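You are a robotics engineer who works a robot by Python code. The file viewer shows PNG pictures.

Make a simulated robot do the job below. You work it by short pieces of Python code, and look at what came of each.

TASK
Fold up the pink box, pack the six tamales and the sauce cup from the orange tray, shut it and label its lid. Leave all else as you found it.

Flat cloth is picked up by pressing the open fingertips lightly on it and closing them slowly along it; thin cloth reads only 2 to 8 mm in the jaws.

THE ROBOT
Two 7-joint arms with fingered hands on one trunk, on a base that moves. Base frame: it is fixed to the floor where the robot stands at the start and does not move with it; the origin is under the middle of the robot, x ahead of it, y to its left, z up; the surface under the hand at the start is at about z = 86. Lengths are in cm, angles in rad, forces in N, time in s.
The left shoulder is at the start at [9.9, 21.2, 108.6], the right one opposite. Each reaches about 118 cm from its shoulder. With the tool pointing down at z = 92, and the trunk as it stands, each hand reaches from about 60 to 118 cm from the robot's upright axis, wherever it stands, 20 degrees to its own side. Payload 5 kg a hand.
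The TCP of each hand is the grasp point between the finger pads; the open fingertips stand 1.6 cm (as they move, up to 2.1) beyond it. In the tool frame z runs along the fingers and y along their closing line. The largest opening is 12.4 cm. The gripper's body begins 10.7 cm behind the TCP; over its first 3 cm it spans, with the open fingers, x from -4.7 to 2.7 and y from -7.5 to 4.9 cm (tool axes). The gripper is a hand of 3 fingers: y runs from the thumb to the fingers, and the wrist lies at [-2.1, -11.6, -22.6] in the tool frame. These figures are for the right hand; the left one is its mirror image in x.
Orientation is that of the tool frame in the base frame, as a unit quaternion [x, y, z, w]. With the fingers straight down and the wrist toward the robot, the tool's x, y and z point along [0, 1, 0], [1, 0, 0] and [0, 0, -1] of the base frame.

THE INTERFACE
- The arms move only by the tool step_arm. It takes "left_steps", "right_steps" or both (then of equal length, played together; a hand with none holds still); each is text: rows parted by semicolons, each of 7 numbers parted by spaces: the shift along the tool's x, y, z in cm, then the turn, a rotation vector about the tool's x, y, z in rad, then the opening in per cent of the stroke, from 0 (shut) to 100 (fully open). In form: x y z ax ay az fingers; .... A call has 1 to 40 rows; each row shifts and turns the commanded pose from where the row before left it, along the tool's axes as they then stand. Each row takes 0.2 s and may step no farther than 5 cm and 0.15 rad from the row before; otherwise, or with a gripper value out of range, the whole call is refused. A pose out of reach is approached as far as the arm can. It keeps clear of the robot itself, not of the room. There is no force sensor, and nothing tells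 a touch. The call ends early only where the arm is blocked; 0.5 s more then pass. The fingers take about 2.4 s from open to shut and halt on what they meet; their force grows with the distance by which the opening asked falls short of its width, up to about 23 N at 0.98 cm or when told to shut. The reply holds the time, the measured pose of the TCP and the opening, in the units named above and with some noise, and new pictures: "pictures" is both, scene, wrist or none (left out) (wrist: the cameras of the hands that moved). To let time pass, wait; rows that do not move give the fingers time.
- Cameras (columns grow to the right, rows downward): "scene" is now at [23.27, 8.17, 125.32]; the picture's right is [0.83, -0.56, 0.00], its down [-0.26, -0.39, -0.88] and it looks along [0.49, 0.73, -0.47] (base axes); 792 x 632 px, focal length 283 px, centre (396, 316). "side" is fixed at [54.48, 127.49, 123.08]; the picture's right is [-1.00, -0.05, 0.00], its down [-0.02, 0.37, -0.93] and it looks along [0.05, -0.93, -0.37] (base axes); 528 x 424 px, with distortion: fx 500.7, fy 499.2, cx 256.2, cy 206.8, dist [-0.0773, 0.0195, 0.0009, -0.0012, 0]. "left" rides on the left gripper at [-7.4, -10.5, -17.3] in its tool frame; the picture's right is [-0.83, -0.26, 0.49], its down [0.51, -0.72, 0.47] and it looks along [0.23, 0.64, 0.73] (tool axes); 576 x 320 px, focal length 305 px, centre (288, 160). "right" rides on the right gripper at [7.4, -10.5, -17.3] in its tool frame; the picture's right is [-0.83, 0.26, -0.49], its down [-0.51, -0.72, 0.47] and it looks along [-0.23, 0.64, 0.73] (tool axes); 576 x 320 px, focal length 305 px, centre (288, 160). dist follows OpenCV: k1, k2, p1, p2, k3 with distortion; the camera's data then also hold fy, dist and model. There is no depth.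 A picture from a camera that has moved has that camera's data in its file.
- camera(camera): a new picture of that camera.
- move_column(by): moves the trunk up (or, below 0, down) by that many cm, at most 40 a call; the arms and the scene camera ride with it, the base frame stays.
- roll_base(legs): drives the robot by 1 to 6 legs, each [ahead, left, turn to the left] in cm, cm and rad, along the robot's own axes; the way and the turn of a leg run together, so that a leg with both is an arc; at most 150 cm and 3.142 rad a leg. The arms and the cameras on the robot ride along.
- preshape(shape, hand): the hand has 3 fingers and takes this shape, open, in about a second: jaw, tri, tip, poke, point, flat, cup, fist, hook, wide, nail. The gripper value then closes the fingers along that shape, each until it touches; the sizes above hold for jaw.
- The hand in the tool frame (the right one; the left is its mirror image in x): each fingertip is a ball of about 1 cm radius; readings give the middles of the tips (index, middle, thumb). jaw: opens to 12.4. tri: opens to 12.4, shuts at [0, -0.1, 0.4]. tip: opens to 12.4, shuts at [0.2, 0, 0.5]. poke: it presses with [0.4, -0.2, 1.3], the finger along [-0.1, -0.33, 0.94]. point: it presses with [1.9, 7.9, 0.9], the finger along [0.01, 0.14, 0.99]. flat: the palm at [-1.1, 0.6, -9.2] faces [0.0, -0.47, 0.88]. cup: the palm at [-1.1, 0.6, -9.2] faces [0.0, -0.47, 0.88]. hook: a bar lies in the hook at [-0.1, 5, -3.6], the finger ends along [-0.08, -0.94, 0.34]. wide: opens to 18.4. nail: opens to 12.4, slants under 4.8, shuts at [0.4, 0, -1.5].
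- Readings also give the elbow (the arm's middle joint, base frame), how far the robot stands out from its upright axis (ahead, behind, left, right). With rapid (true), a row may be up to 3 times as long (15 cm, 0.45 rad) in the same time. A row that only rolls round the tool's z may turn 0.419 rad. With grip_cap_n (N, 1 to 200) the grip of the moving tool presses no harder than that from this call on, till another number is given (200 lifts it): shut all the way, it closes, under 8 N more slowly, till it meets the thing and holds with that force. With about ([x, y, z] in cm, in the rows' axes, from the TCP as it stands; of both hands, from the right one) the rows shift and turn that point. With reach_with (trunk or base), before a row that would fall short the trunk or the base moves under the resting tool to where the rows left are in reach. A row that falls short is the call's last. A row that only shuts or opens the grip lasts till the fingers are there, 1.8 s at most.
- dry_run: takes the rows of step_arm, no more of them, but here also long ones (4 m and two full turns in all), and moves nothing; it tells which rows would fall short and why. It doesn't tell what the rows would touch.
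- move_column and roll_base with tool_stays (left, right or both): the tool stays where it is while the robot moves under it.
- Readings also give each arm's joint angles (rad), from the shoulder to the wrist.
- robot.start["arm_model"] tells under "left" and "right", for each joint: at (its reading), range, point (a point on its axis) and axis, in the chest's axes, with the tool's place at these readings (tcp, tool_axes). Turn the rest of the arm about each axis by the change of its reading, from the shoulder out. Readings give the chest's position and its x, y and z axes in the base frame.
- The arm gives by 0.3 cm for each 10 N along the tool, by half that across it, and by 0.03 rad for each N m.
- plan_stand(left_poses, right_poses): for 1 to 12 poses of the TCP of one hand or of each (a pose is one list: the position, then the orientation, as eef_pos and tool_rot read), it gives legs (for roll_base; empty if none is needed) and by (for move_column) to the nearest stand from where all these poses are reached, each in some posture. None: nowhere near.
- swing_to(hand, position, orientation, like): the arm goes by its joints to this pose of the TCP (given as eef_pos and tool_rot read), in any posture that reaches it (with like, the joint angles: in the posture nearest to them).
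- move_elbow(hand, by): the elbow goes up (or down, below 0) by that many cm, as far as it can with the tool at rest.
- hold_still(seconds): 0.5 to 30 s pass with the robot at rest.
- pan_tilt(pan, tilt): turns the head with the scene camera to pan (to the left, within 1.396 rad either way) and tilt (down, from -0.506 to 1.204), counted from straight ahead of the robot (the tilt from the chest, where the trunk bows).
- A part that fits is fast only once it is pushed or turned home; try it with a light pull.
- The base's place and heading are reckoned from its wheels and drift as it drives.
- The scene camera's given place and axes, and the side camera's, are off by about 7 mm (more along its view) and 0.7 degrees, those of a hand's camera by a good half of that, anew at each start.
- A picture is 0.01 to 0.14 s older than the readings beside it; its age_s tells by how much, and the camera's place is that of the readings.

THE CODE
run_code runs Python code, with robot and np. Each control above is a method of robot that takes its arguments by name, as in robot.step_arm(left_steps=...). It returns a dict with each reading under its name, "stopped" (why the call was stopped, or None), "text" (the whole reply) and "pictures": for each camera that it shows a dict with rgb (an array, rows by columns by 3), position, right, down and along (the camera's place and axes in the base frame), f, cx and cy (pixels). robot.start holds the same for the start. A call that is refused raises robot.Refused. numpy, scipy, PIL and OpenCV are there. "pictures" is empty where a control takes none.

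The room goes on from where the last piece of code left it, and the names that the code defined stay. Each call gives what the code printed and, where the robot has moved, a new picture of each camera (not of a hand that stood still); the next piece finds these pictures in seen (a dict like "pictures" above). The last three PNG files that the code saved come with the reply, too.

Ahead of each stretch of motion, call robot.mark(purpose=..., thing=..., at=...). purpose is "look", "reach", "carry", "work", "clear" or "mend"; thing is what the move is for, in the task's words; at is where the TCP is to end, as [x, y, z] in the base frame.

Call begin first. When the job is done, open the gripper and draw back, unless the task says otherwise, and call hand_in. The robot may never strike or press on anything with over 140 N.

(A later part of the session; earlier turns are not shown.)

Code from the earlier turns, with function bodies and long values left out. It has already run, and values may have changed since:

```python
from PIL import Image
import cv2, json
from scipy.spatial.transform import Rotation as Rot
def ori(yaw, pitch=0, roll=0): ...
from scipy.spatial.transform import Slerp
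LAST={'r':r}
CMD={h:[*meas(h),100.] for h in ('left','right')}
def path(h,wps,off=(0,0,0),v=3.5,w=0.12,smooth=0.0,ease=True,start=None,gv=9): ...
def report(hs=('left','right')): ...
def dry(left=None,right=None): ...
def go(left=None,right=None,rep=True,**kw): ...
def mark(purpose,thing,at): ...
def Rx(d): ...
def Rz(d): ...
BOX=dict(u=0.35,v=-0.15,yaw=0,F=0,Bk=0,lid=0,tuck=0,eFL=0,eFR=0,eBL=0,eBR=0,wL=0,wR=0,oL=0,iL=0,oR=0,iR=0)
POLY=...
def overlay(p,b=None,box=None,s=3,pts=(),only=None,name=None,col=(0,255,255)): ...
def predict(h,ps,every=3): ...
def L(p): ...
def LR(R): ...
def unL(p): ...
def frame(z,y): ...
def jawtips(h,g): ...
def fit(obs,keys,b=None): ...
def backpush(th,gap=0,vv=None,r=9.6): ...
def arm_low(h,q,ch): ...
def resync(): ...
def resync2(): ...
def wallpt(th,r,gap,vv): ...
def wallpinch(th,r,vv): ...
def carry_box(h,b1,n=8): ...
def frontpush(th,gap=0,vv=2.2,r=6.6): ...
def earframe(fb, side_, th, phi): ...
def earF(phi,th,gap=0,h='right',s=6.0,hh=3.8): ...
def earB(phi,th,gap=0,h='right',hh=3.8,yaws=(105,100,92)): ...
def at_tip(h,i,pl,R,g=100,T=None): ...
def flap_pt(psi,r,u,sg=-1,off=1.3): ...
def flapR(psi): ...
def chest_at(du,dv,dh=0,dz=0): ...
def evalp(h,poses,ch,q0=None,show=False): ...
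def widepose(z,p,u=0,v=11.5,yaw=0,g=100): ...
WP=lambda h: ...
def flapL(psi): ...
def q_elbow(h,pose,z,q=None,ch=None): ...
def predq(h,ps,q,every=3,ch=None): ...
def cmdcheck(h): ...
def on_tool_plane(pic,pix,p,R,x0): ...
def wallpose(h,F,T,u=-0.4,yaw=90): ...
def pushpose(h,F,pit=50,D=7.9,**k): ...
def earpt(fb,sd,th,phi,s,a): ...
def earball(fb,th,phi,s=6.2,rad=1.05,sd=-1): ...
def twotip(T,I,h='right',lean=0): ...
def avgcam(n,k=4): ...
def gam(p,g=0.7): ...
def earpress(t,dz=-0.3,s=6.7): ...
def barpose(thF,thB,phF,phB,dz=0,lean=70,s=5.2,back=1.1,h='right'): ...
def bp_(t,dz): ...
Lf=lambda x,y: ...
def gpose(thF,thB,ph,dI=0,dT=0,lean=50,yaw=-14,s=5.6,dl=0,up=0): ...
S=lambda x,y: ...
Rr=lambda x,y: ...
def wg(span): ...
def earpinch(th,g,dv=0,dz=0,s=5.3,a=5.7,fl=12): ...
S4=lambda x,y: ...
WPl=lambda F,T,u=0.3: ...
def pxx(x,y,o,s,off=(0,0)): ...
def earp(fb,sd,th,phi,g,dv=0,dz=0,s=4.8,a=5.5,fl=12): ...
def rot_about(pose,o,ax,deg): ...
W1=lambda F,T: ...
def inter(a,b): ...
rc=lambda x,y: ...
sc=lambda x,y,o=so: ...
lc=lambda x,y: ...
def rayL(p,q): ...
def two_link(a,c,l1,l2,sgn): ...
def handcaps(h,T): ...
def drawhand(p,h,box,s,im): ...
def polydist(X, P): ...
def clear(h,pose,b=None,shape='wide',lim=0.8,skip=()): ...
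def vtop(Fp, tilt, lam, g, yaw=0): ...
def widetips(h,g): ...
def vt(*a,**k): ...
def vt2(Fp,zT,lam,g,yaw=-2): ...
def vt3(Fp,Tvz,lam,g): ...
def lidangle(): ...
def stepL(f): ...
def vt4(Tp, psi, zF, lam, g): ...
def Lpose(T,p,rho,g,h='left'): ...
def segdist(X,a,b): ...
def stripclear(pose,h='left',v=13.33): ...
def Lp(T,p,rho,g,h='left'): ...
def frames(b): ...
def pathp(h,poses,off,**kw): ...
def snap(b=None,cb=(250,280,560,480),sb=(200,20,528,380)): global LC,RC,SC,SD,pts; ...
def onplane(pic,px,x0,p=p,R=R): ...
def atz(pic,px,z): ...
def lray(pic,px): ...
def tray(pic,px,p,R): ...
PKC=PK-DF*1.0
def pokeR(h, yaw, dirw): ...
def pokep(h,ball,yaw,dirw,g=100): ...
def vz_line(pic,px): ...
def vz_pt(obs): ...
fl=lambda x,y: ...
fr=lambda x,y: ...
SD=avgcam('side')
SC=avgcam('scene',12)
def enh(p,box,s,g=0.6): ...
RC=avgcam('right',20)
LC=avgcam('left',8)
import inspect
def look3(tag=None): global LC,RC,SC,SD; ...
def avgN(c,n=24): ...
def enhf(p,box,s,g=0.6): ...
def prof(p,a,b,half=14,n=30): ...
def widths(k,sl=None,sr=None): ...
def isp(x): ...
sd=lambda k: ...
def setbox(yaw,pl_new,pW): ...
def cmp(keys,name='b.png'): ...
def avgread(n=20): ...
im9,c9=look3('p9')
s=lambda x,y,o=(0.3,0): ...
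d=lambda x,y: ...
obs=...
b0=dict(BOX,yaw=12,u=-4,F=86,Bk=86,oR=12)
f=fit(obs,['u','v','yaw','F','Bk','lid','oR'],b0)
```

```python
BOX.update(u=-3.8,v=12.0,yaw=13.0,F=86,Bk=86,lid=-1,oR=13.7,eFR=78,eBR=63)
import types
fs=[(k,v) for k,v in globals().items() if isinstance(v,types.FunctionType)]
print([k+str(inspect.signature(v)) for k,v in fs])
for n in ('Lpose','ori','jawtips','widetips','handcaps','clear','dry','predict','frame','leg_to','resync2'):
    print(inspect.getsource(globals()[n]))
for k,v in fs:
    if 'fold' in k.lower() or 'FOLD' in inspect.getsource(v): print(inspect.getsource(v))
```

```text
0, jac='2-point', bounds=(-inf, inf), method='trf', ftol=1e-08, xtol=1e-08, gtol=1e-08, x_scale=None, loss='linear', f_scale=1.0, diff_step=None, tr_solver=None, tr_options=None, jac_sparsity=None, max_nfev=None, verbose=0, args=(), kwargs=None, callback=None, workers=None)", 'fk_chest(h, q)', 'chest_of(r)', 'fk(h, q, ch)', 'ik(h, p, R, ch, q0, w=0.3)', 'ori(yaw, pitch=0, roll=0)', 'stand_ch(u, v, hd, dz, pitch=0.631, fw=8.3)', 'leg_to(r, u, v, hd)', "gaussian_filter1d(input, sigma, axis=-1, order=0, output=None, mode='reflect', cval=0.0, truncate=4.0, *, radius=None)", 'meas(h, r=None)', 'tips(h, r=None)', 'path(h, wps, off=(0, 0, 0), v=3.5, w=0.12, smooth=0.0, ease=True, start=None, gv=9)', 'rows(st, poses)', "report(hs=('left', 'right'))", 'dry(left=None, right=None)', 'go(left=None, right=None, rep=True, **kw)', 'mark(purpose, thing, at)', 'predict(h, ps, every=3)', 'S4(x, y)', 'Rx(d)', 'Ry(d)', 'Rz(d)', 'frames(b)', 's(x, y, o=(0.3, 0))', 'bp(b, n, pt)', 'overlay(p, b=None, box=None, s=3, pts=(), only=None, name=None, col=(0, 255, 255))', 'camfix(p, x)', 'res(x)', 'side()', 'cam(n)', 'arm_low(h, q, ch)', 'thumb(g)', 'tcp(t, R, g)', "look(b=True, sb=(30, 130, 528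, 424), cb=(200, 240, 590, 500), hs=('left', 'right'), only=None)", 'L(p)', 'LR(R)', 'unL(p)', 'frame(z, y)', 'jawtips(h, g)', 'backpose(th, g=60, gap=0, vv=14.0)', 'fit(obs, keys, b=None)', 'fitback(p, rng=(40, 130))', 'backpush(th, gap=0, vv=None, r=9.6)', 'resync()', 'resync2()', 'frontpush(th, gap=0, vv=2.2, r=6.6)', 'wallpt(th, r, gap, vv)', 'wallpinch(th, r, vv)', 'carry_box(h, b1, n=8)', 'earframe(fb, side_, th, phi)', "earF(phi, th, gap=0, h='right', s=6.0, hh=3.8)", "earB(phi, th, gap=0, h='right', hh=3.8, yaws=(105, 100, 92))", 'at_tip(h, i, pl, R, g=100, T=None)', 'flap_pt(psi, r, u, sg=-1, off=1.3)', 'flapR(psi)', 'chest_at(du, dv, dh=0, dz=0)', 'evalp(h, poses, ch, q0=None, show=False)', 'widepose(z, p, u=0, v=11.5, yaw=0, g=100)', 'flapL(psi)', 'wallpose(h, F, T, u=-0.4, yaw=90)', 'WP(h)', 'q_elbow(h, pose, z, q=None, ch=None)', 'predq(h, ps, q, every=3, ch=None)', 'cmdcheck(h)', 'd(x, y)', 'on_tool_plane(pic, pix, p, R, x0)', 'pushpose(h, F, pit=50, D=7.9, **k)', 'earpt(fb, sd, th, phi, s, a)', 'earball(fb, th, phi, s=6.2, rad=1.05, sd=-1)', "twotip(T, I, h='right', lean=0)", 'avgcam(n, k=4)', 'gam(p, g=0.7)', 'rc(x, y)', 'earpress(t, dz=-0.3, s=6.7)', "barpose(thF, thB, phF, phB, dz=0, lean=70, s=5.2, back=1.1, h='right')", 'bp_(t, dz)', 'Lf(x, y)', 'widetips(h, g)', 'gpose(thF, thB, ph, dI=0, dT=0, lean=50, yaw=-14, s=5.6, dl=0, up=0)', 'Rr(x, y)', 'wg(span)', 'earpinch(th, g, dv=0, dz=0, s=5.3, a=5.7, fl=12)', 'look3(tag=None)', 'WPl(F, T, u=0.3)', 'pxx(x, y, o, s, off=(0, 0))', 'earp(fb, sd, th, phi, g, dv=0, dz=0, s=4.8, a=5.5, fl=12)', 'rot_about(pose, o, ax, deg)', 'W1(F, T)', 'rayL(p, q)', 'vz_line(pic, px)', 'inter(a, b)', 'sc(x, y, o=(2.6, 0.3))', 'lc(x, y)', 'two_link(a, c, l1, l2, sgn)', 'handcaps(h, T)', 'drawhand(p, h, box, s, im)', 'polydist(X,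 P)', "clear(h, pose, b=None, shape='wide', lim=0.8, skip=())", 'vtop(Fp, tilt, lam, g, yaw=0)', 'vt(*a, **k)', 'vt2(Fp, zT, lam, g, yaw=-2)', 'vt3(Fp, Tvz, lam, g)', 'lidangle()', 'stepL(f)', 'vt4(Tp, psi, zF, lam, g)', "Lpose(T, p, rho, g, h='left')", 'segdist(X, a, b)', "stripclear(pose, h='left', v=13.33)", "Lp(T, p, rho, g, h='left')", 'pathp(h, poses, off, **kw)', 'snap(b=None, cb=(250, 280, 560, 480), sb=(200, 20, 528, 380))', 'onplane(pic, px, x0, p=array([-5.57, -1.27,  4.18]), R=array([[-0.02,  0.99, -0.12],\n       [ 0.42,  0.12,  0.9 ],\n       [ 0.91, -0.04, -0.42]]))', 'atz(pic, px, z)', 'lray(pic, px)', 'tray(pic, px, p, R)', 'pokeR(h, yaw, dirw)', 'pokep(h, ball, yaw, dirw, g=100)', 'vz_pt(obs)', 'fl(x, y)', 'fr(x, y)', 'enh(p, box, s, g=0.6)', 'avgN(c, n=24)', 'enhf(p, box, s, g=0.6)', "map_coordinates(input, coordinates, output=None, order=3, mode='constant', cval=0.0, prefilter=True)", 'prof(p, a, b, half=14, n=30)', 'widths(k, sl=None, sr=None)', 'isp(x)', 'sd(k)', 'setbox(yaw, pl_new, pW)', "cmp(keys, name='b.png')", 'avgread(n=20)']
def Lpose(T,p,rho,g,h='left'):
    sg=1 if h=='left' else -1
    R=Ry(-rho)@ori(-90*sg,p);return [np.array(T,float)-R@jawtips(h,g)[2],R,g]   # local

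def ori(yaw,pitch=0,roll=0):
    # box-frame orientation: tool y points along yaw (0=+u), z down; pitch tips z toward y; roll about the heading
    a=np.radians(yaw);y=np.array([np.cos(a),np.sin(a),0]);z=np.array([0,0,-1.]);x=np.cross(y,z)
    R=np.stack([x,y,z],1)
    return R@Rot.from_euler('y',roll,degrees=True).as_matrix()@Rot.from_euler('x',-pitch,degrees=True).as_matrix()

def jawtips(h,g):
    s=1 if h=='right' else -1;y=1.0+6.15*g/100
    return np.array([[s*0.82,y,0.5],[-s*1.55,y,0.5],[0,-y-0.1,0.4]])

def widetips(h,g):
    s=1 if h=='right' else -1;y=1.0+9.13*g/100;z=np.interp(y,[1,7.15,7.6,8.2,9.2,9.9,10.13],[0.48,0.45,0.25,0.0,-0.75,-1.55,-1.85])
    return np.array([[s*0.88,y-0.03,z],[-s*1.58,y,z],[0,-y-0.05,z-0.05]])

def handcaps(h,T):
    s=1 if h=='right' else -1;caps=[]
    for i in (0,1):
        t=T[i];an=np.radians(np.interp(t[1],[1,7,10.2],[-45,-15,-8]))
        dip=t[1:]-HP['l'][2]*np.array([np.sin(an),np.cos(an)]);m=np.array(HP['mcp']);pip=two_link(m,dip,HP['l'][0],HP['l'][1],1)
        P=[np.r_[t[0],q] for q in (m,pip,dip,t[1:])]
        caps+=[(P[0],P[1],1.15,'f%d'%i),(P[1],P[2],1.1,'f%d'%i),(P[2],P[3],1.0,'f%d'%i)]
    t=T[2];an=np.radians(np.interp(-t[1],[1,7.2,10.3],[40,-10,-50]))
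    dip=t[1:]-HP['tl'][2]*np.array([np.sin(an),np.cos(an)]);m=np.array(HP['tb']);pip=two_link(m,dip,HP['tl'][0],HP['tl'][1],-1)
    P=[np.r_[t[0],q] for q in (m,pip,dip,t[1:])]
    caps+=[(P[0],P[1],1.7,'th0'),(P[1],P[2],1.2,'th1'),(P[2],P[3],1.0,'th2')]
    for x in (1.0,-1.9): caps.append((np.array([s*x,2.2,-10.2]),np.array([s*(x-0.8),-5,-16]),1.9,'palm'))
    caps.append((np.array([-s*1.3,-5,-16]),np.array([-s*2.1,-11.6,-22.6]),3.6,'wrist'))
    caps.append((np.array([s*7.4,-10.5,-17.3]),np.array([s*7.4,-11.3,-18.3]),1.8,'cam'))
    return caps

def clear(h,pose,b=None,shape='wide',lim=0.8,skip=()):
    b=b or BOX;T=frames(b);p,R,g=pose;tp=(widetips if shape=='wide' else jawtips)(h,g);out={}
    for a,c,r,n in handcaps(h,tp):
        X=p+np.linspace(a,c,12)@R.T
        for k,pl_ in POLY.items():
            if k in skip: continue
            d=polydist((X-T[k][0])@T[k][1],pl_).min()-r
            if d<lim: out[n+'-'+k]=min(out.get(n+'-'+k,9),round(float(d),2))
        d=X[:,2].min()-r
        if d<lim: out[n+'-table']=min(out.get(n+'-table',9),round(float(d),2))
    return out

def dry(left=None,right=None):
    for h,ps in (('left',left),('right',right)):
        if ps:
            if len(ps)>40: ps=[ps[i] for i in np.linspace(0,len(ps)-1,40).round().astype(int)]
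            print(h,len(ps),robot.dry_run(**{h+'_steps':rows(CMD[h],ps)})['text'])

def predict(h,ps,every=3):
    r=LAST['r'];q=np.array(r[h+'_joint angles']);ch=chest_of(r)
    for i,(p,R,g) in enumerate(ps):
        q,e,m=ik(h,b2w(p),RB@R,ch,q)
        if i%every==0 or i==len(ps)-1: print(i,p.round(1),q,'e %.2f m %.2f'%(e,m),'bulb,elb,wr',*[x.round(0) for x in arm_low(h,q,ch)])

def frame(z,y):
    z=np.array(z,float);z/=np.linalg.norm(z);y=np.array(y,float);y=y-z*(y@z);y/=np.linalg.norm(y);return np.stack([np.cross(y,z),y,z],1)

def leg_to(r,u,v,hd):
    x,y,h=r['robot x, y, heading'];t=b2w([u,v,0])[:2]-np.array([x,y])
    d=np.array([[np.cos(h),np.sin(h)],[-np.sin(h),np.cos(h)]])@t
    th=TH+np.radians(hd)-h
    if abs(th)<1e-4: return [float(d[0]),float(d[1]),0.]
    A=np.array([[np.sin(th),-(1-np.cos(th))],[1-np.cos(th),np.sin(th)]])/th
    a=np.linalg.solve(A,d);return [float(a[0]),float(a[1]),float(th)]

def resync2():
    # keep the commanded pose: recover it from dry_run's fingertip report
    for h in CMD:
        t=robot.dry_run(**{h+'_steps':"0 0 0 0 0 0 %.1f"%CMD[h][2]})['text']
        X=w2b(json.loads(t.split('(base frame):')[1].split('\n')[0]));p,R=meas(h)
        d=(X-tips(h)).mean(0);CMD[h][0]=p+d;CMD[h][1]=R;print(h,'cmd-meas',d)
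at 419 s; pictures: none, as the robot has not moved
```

```python
Bcur=dict(BOX)
BOX.update(u=-6.47,v=12.08,yaw=-0.7)
Lc=[Lp(np.array([0.3,14.55,1.75]),3,0,g_) for g_ in (4,0,0,0,0)]
BOX.update(u=-4.5,v=12.08,yaw=-0.7)
Lend=Lp(np.array([0.3,14.55,1.85]),3,0,0)
Ls=Lc+path('left',[Lend],v=0.5,start=Lc[-1])
Q=Rz(BOX['yaw'])
def earpush(vv,z=5.3,g=36,yaw=8,pit=12,lean=25,u=-0.2):
    R=Rx(lean)@ori(yaw,pit);return [L(np.array([u,vv,z])-R@np.array([0,0,0.45])),LR(R),g]
for e in (earpush(-19,13),earpush(-19),earpush(-14.2)):
    print([unL(e[0]+e[1]@t).round(1) for t in jawtips('right',e[2])],clear('right',e,dict(BOX,eFR=90,eBR=90,oR=45),shape='jaw',lim=1.5))
hov=earpush(-21,14,100)
Rs=path('right',[(CMD['right'][0]+np.array([-0.5,-3,2.5]),None),(L(np.array([-5,-5,15.])),Slerp([0,1],Rot.from_matrix([CMD['right'][1],hov[1]]))(0.45).as_matrix()),hov],v=3,w=0.12,smooth=1)
predict('right',Rs+path('right',[earpush(-19),earpush(-14.2)],start=Rs[-1]));dry(right=Rs)
```

```text
[array([  2.8, -18.1,  14.1]), array([  3.1, -20.3,  13.1]), array([ -3.4, -19.1,  12.2])] {}
[array([  2.8, -18.1,   6.4]), array([  3.1, -20.3,   5.4]), array([ -3.4, -19.1,   4.5])] {'f0-oR': 0.18, 'f0-sR': 0.4, 'f0-iR': 0.73, 'f1-iR': -1.1, 'f1-oR': -0.3, 'f1-sR': -0.64, 'th0-sR': 0.81, 'th0-iR': -1.25, 'th1-oR': -0.79, 'th1-sR': -1.17, 'th1-iR': -1.2, 'th2-oR': -0.8, 'th2-sR': -0.9, 'th2-iR': -0.53, 'palm-iR': 0.06}
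[array([  2.8, -13.3,   6.4]), array([  3.1, -15.5,   5.4]), array([ -3.4, -14.3,   4.5])] {'f0-eBR': -1.0, 'f1-eBR': 0.86, 'f1-oR': 1.37, 'th1-eFR': 0.48, 'th2-eFR': -0.25}
0 [-11.7  23.3  11.3] [ 1.61  0.35 -1.56  2.06  0.68 -0.71  0.52] e 0.00 m 0.46 bulb,elb,wr [-14.  -9.  27.] [-14. -40.  27.] [-16.   5.  28.]
3 [-11.3  16.7  13.7] [ 1.56  0.49 -1.47  2.19  0.61 -0.8   0.67] e 0.00 m 0.32 bulb,elb,wr [-16. -16.  28.] [-17. -46.  25.] [-17.  -2.  30.]
6 [-9.8  8.8 14.7] [ 1.42  0.64 -1.34  2.32  0.48 -0.93  0.93] e 0.00 m 0.19 bulb,elb,wr [-19. -23.  27.] [-22. -53.  22.] [-19.  -9.  30.]
9 [-7.9  1.1 14.8] [ 1.31  0.77 -1.22  2.4   0.39 -1.04  1.18] e 0.00 m 0.12 bulb,elb,wr [-22. -28.  27.] [-27. -58.  21.] [-20. -15.  30.]
12 [-5.8 -6.5 14.5] [ 1.22  0.88 -1.12  2.43  0.37 -1.15  1.42] e 0.00 m 0.08 bulb,elb,wr [-23. -33.  27.] [-32. -62.  21.] [-21. -20.  30.]
15 [-5.1 -9.  14. ] [ 1.19  0.92 -1.08  2.44  0.36 -1.18  1.5 ] e 0.00 m 0.08 bulb,elb,wr [-24. -34.  27.] [-33. -63.  22.] [-21. -21.  30.]
18 [-5.  -8.3 10.9] [ 1.15  0.9  -1.11  2.41  0.29 -1.15  1.51] e 0.00 m 0.11 bulb,elb,wr [-24. -34.  24.] [-34. -62.  20.] [-21. -20.  27.]
21 [-5.  -7.5  7.5] [ 1.1   0.87 -1.14  2.37  0.21 -1.11  1.52] e 0.00 m 0.15 bulb,elb,wr [-24. -33.  21.] [-35. -61.  18.] [-21. -20.  23.]
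24 [-5.  -3.5  5.7] [ 1.08  0.77 -1.17  2.32  0.14 -1.16  1.53] e 0.00 m 0.19 bulb,elb,wr [-24. -29.  19.] [-33. -58.  15.] [-21. -16.  22.]
25 [-5.  -2.3  5.7] [ 1.09  0.74 -1.18  2.32  0.13 -1.18  1.53] e 0.00 m 0.20 bulb,elb,wr [-23. -28.  19.] [-32. -57.  15.] [-21. -14.  22.]
right 15 every row is in reach
right fingertips at the last pose, as now bent (base frame): [[47.1, 38.1, 100.2], [47.3, 33.6, 104.6], [46.3, 35.8, 104.8]]
at 419 s; pictures: scene, side
```

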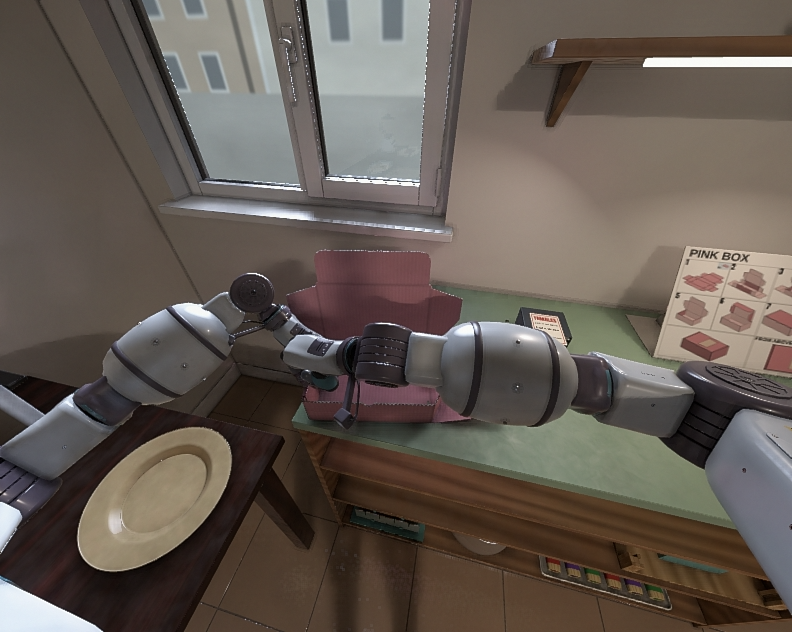

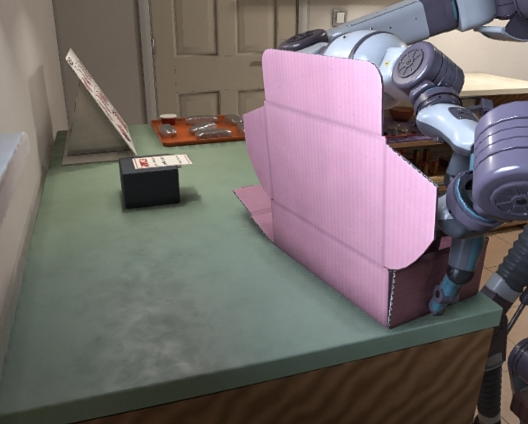

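```python
BOX.update(u=-1.5,v=12.08,yaw=-0.7)
Lend=Lp(np.array([0.3,14.55,1.9]),3,0,0)
Ls=Lc+path('left',[Lend],v=0.8,start=Lc[-1])
def earpush(vv,z=5.3,g=36,yaw=3,pit=10,lean=25,u=-0.2):
    R=Rx(lean)@ori(yaw,pit);return [L(np.array([u,vv,z])-R@np.array([0,0,0.45])),LR(R),g]
hov=earpush(-21,15,100,u=-1.5)
Rs=path('right',[(CMD['right'][0]+np.array([-0.5,-3,2.5]),None),(L(np.array([-7,-5,15.])),Slerp([0,1],Rot.from_matrix([CMD['right'][1],hov[1]]))(0.45).as_matrix()),hov],v=3,w=0.12,smooth=1)
dry(left=Ls,right=Rs)
mark('reach','right ears of the pink box',hov[0])
go(left=Ls,right=Rs)
LAST['r']=robot.preshape(shape='jaw',hand='right');CMD['right'][2]=100
snap(dict(BOX),cb=(330,300,560,470))
```

```text
left 14 every row is in reach
left fingertips at the last pose, as now bent (base frame): [[39.8, 70.2, 88.0], [42.0, 71.0, 88.0], [39.5, 73.4, 88.0]]
right 15 every row is in reach
right fingertips at the last pose, as now bent (base frame): [[48.8, 38.7, 101.2], [49.0, 34.3, 105.7], [48.2, 36.5, 105.9]]
left tcp [-0.95 25.54  2.27] err [ 0.09 -0.   -0.09] rot err [-0.02  0.01 -0.24] w 0.78 elbow [-40.  51.  15.] q [ 0.84  0.87 -0.36  1.74  1.61 -1.55 -1.14]
   tips [[-1.75, 24.4, 1.9], [0.49, 24.42, 1.98], [-0.8, 26.75, 1.9]]
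right tcp [-3.46 -9.23 15.37] err [-0.13 -0.13 -0.03] rot err [ 0.11 -0.07  0.2 ] w 0.0 elbow [-31. -62.  23.] q [ 1.26  0.88 -1.08  2.4   0.46 -1.27  1.53]
   tips [[-3.42, -8.6, 15.19], [-4.82, -12.8, 19.75], [-4.87, -10.52, 20.02]]
R tips local [array([  4.69, -20.55,  16.31]), array([  5.11, -22.71,  15.56]), array([ -8.31, -20.96,  13.85])] [[0.75, 6.44, 0.6], [-1.55, 6.77, 0.41], [0.06, -6.78, 0.35]]
L tips local [array([-0.39, 12.31,  1.9 ]), array([ 1.85, 12.37,  1.98]), array([ 0.52, 14.68,  1.9 ])] [[-0.78, 1.14, 0.43], [1.46, 1.08, 0.35], [0.13, -1.23, 0.31]]
at 424 s; pictures: scene, right, left, side, a.png, b.png, c.png
```

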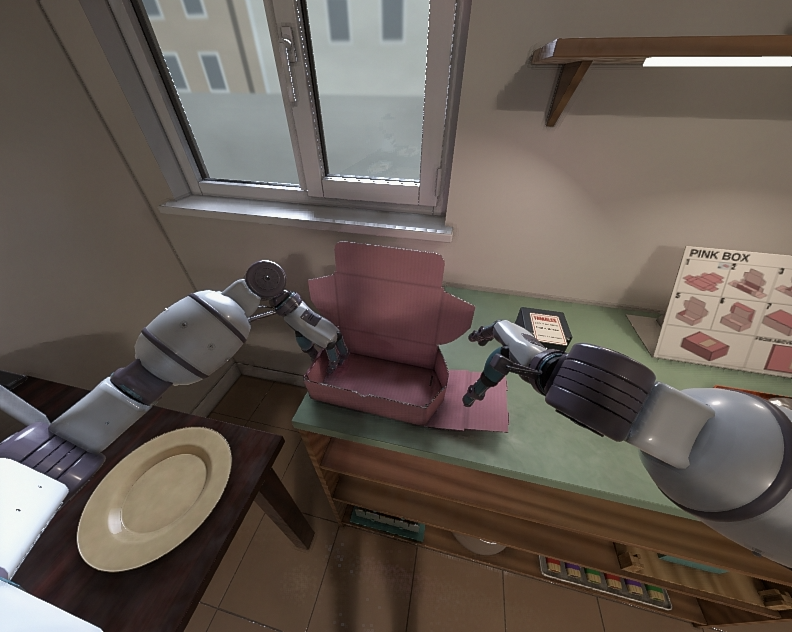

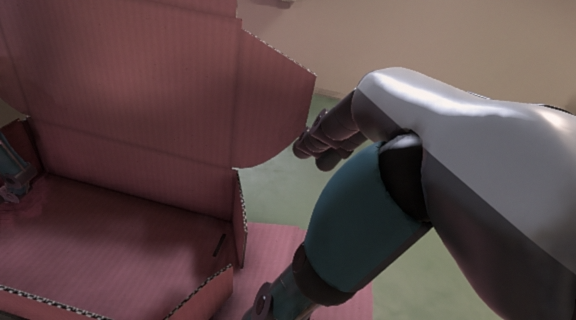

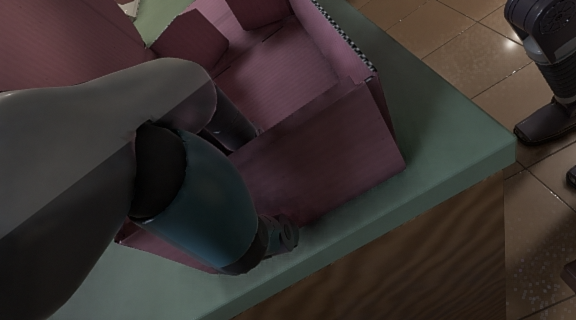

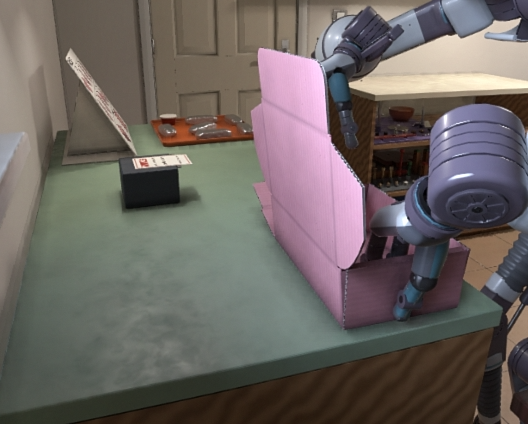

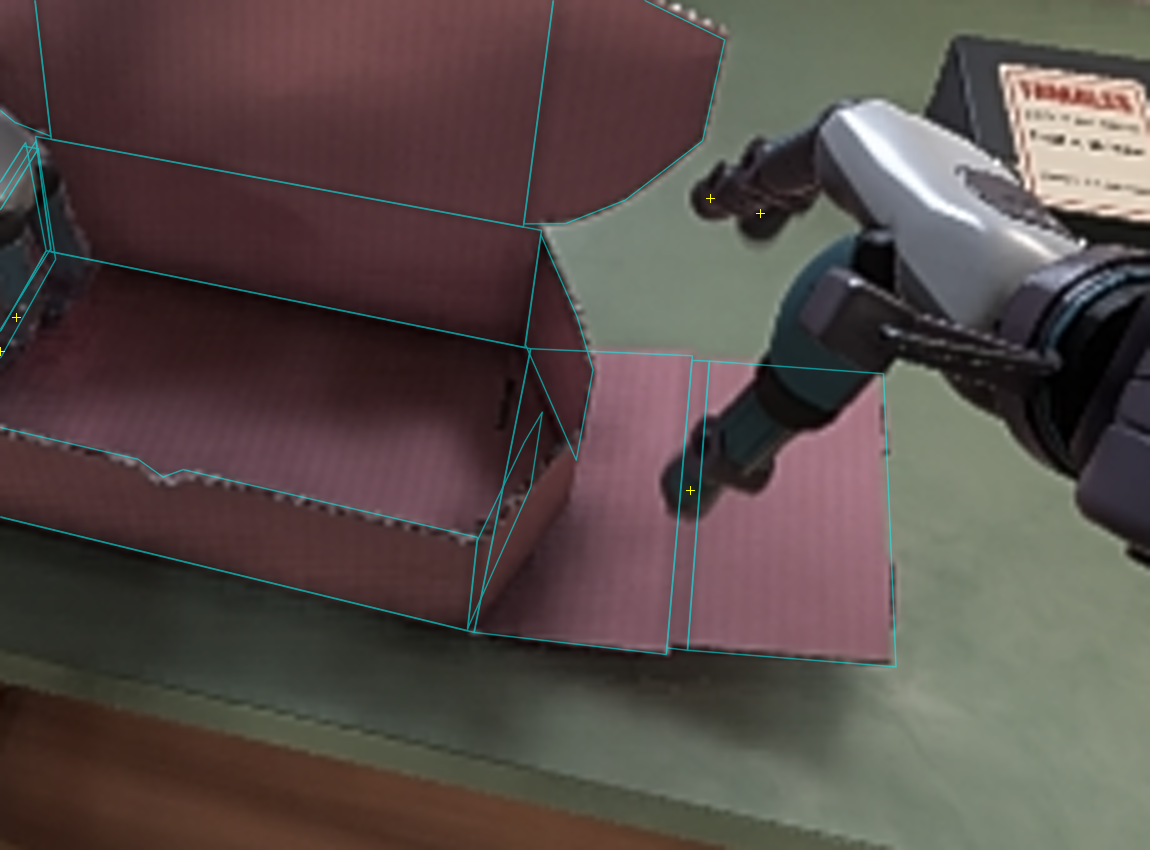

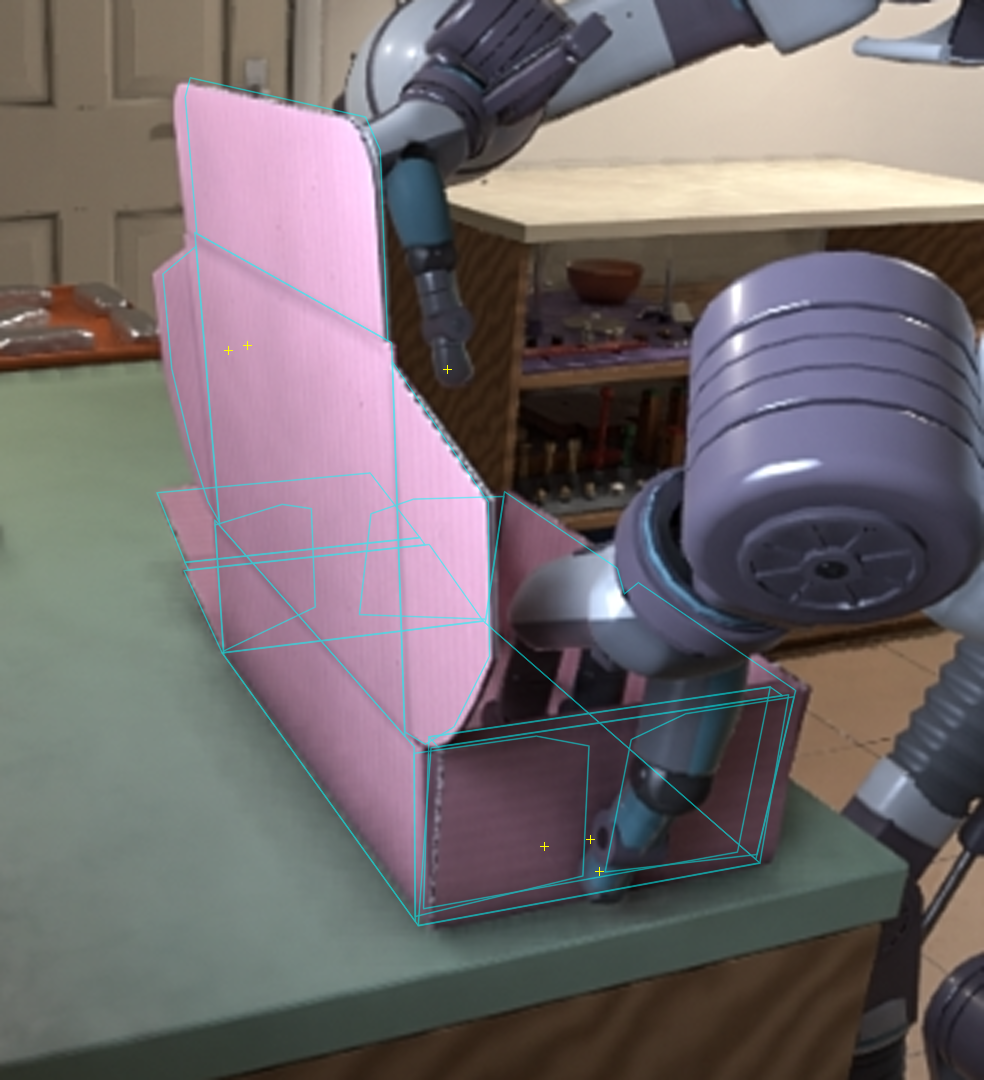

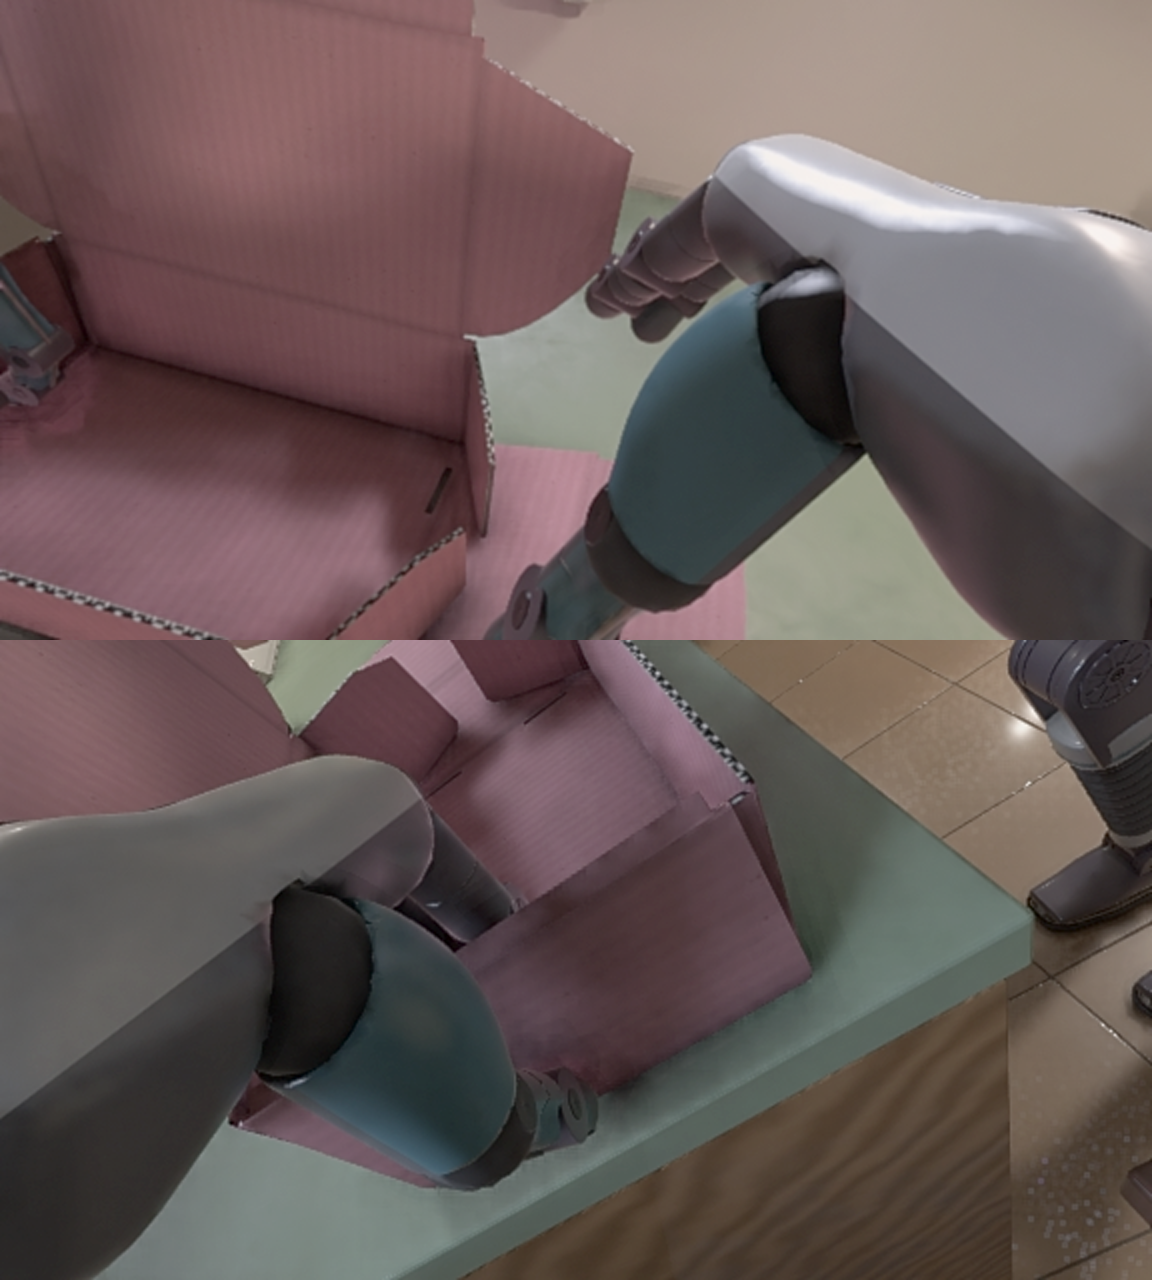

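```python
BOX.update(eFR=64,eBR=64)
ps=path('right',[earpush(-19.6,8.0,45),earpush(-18.6,5.1,36),earpush(-14.3,5.1,36)],v=1.6,gv=8,smooth=0.6)
for e in ps[::2]: print(unL(e[0]).round(1),round(e[2]),clear('right',e,BOX,shape='jaw',lim=1.0))
mark('work','right ears of the pink box',ps[-1][0])
go(right=ps)
snap(dict(BOX,eFR=92,eBR=95,oR=40),cb=(330,300,560,470))
```

```text
[ -1.5 -21.1  15.1] 97 {}
[ -1.2 -20.8  13.4] 84 {}
[ -0.9 -20.4  11.5] 69 {}
[ -0.5 -20.    9.6] 54 {}
[ -0.3 -19.4   7.2] 41 {}
[ -0.3 -17.6   5.5] 36 {'f0-eBR': -0.7, 'th2-eFR': 0.12}
[ -0.3 -15.    5.5] 36 {'f0-eBR': -0.69, 'f1-eBR': -0.98, 'th0-eFR': 0.36, 'th1-eFR': -1.15, 'th2-eFR': -1.0}
right tcp [-1.96 -2.65  5.35] err [-0.01 -0.24 -0.15] rot err [ 0.02 -0.13  0.18] w 4.57 elbow [-30. -56.  16.] q [ 1.15  0.72 -1.18  2.25  0.22 -1.22  1.55]
   tips [[1.25, -1.89, 5.78], [1.3, -4.01, 4.81], [-5.28, -2.41, 4.39]]
R tips local [array([  2.92, -13.94,   5.78]), array([  3.  , -16.05,   4.81]), array([ -3.6 , -14.53,   4.39])] [[0.72, 3.21, 0.51], [-1.61, 3.16, 0.49], [-0.04, -3.44, 0.36]]
L tips local [array([-0.4 , 12.34,  1.86]), array([ 1.99, 12.33,  2.01]), array([ 0.44, 14.76,  1.85])] [[-0.78, 1.14, 0.43], [1.61, 1.15, 0.28], [0.05, -1.28, 0.31]]
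at 427 s; pictures: scene, right, side, a.png, b.png, c.png
```

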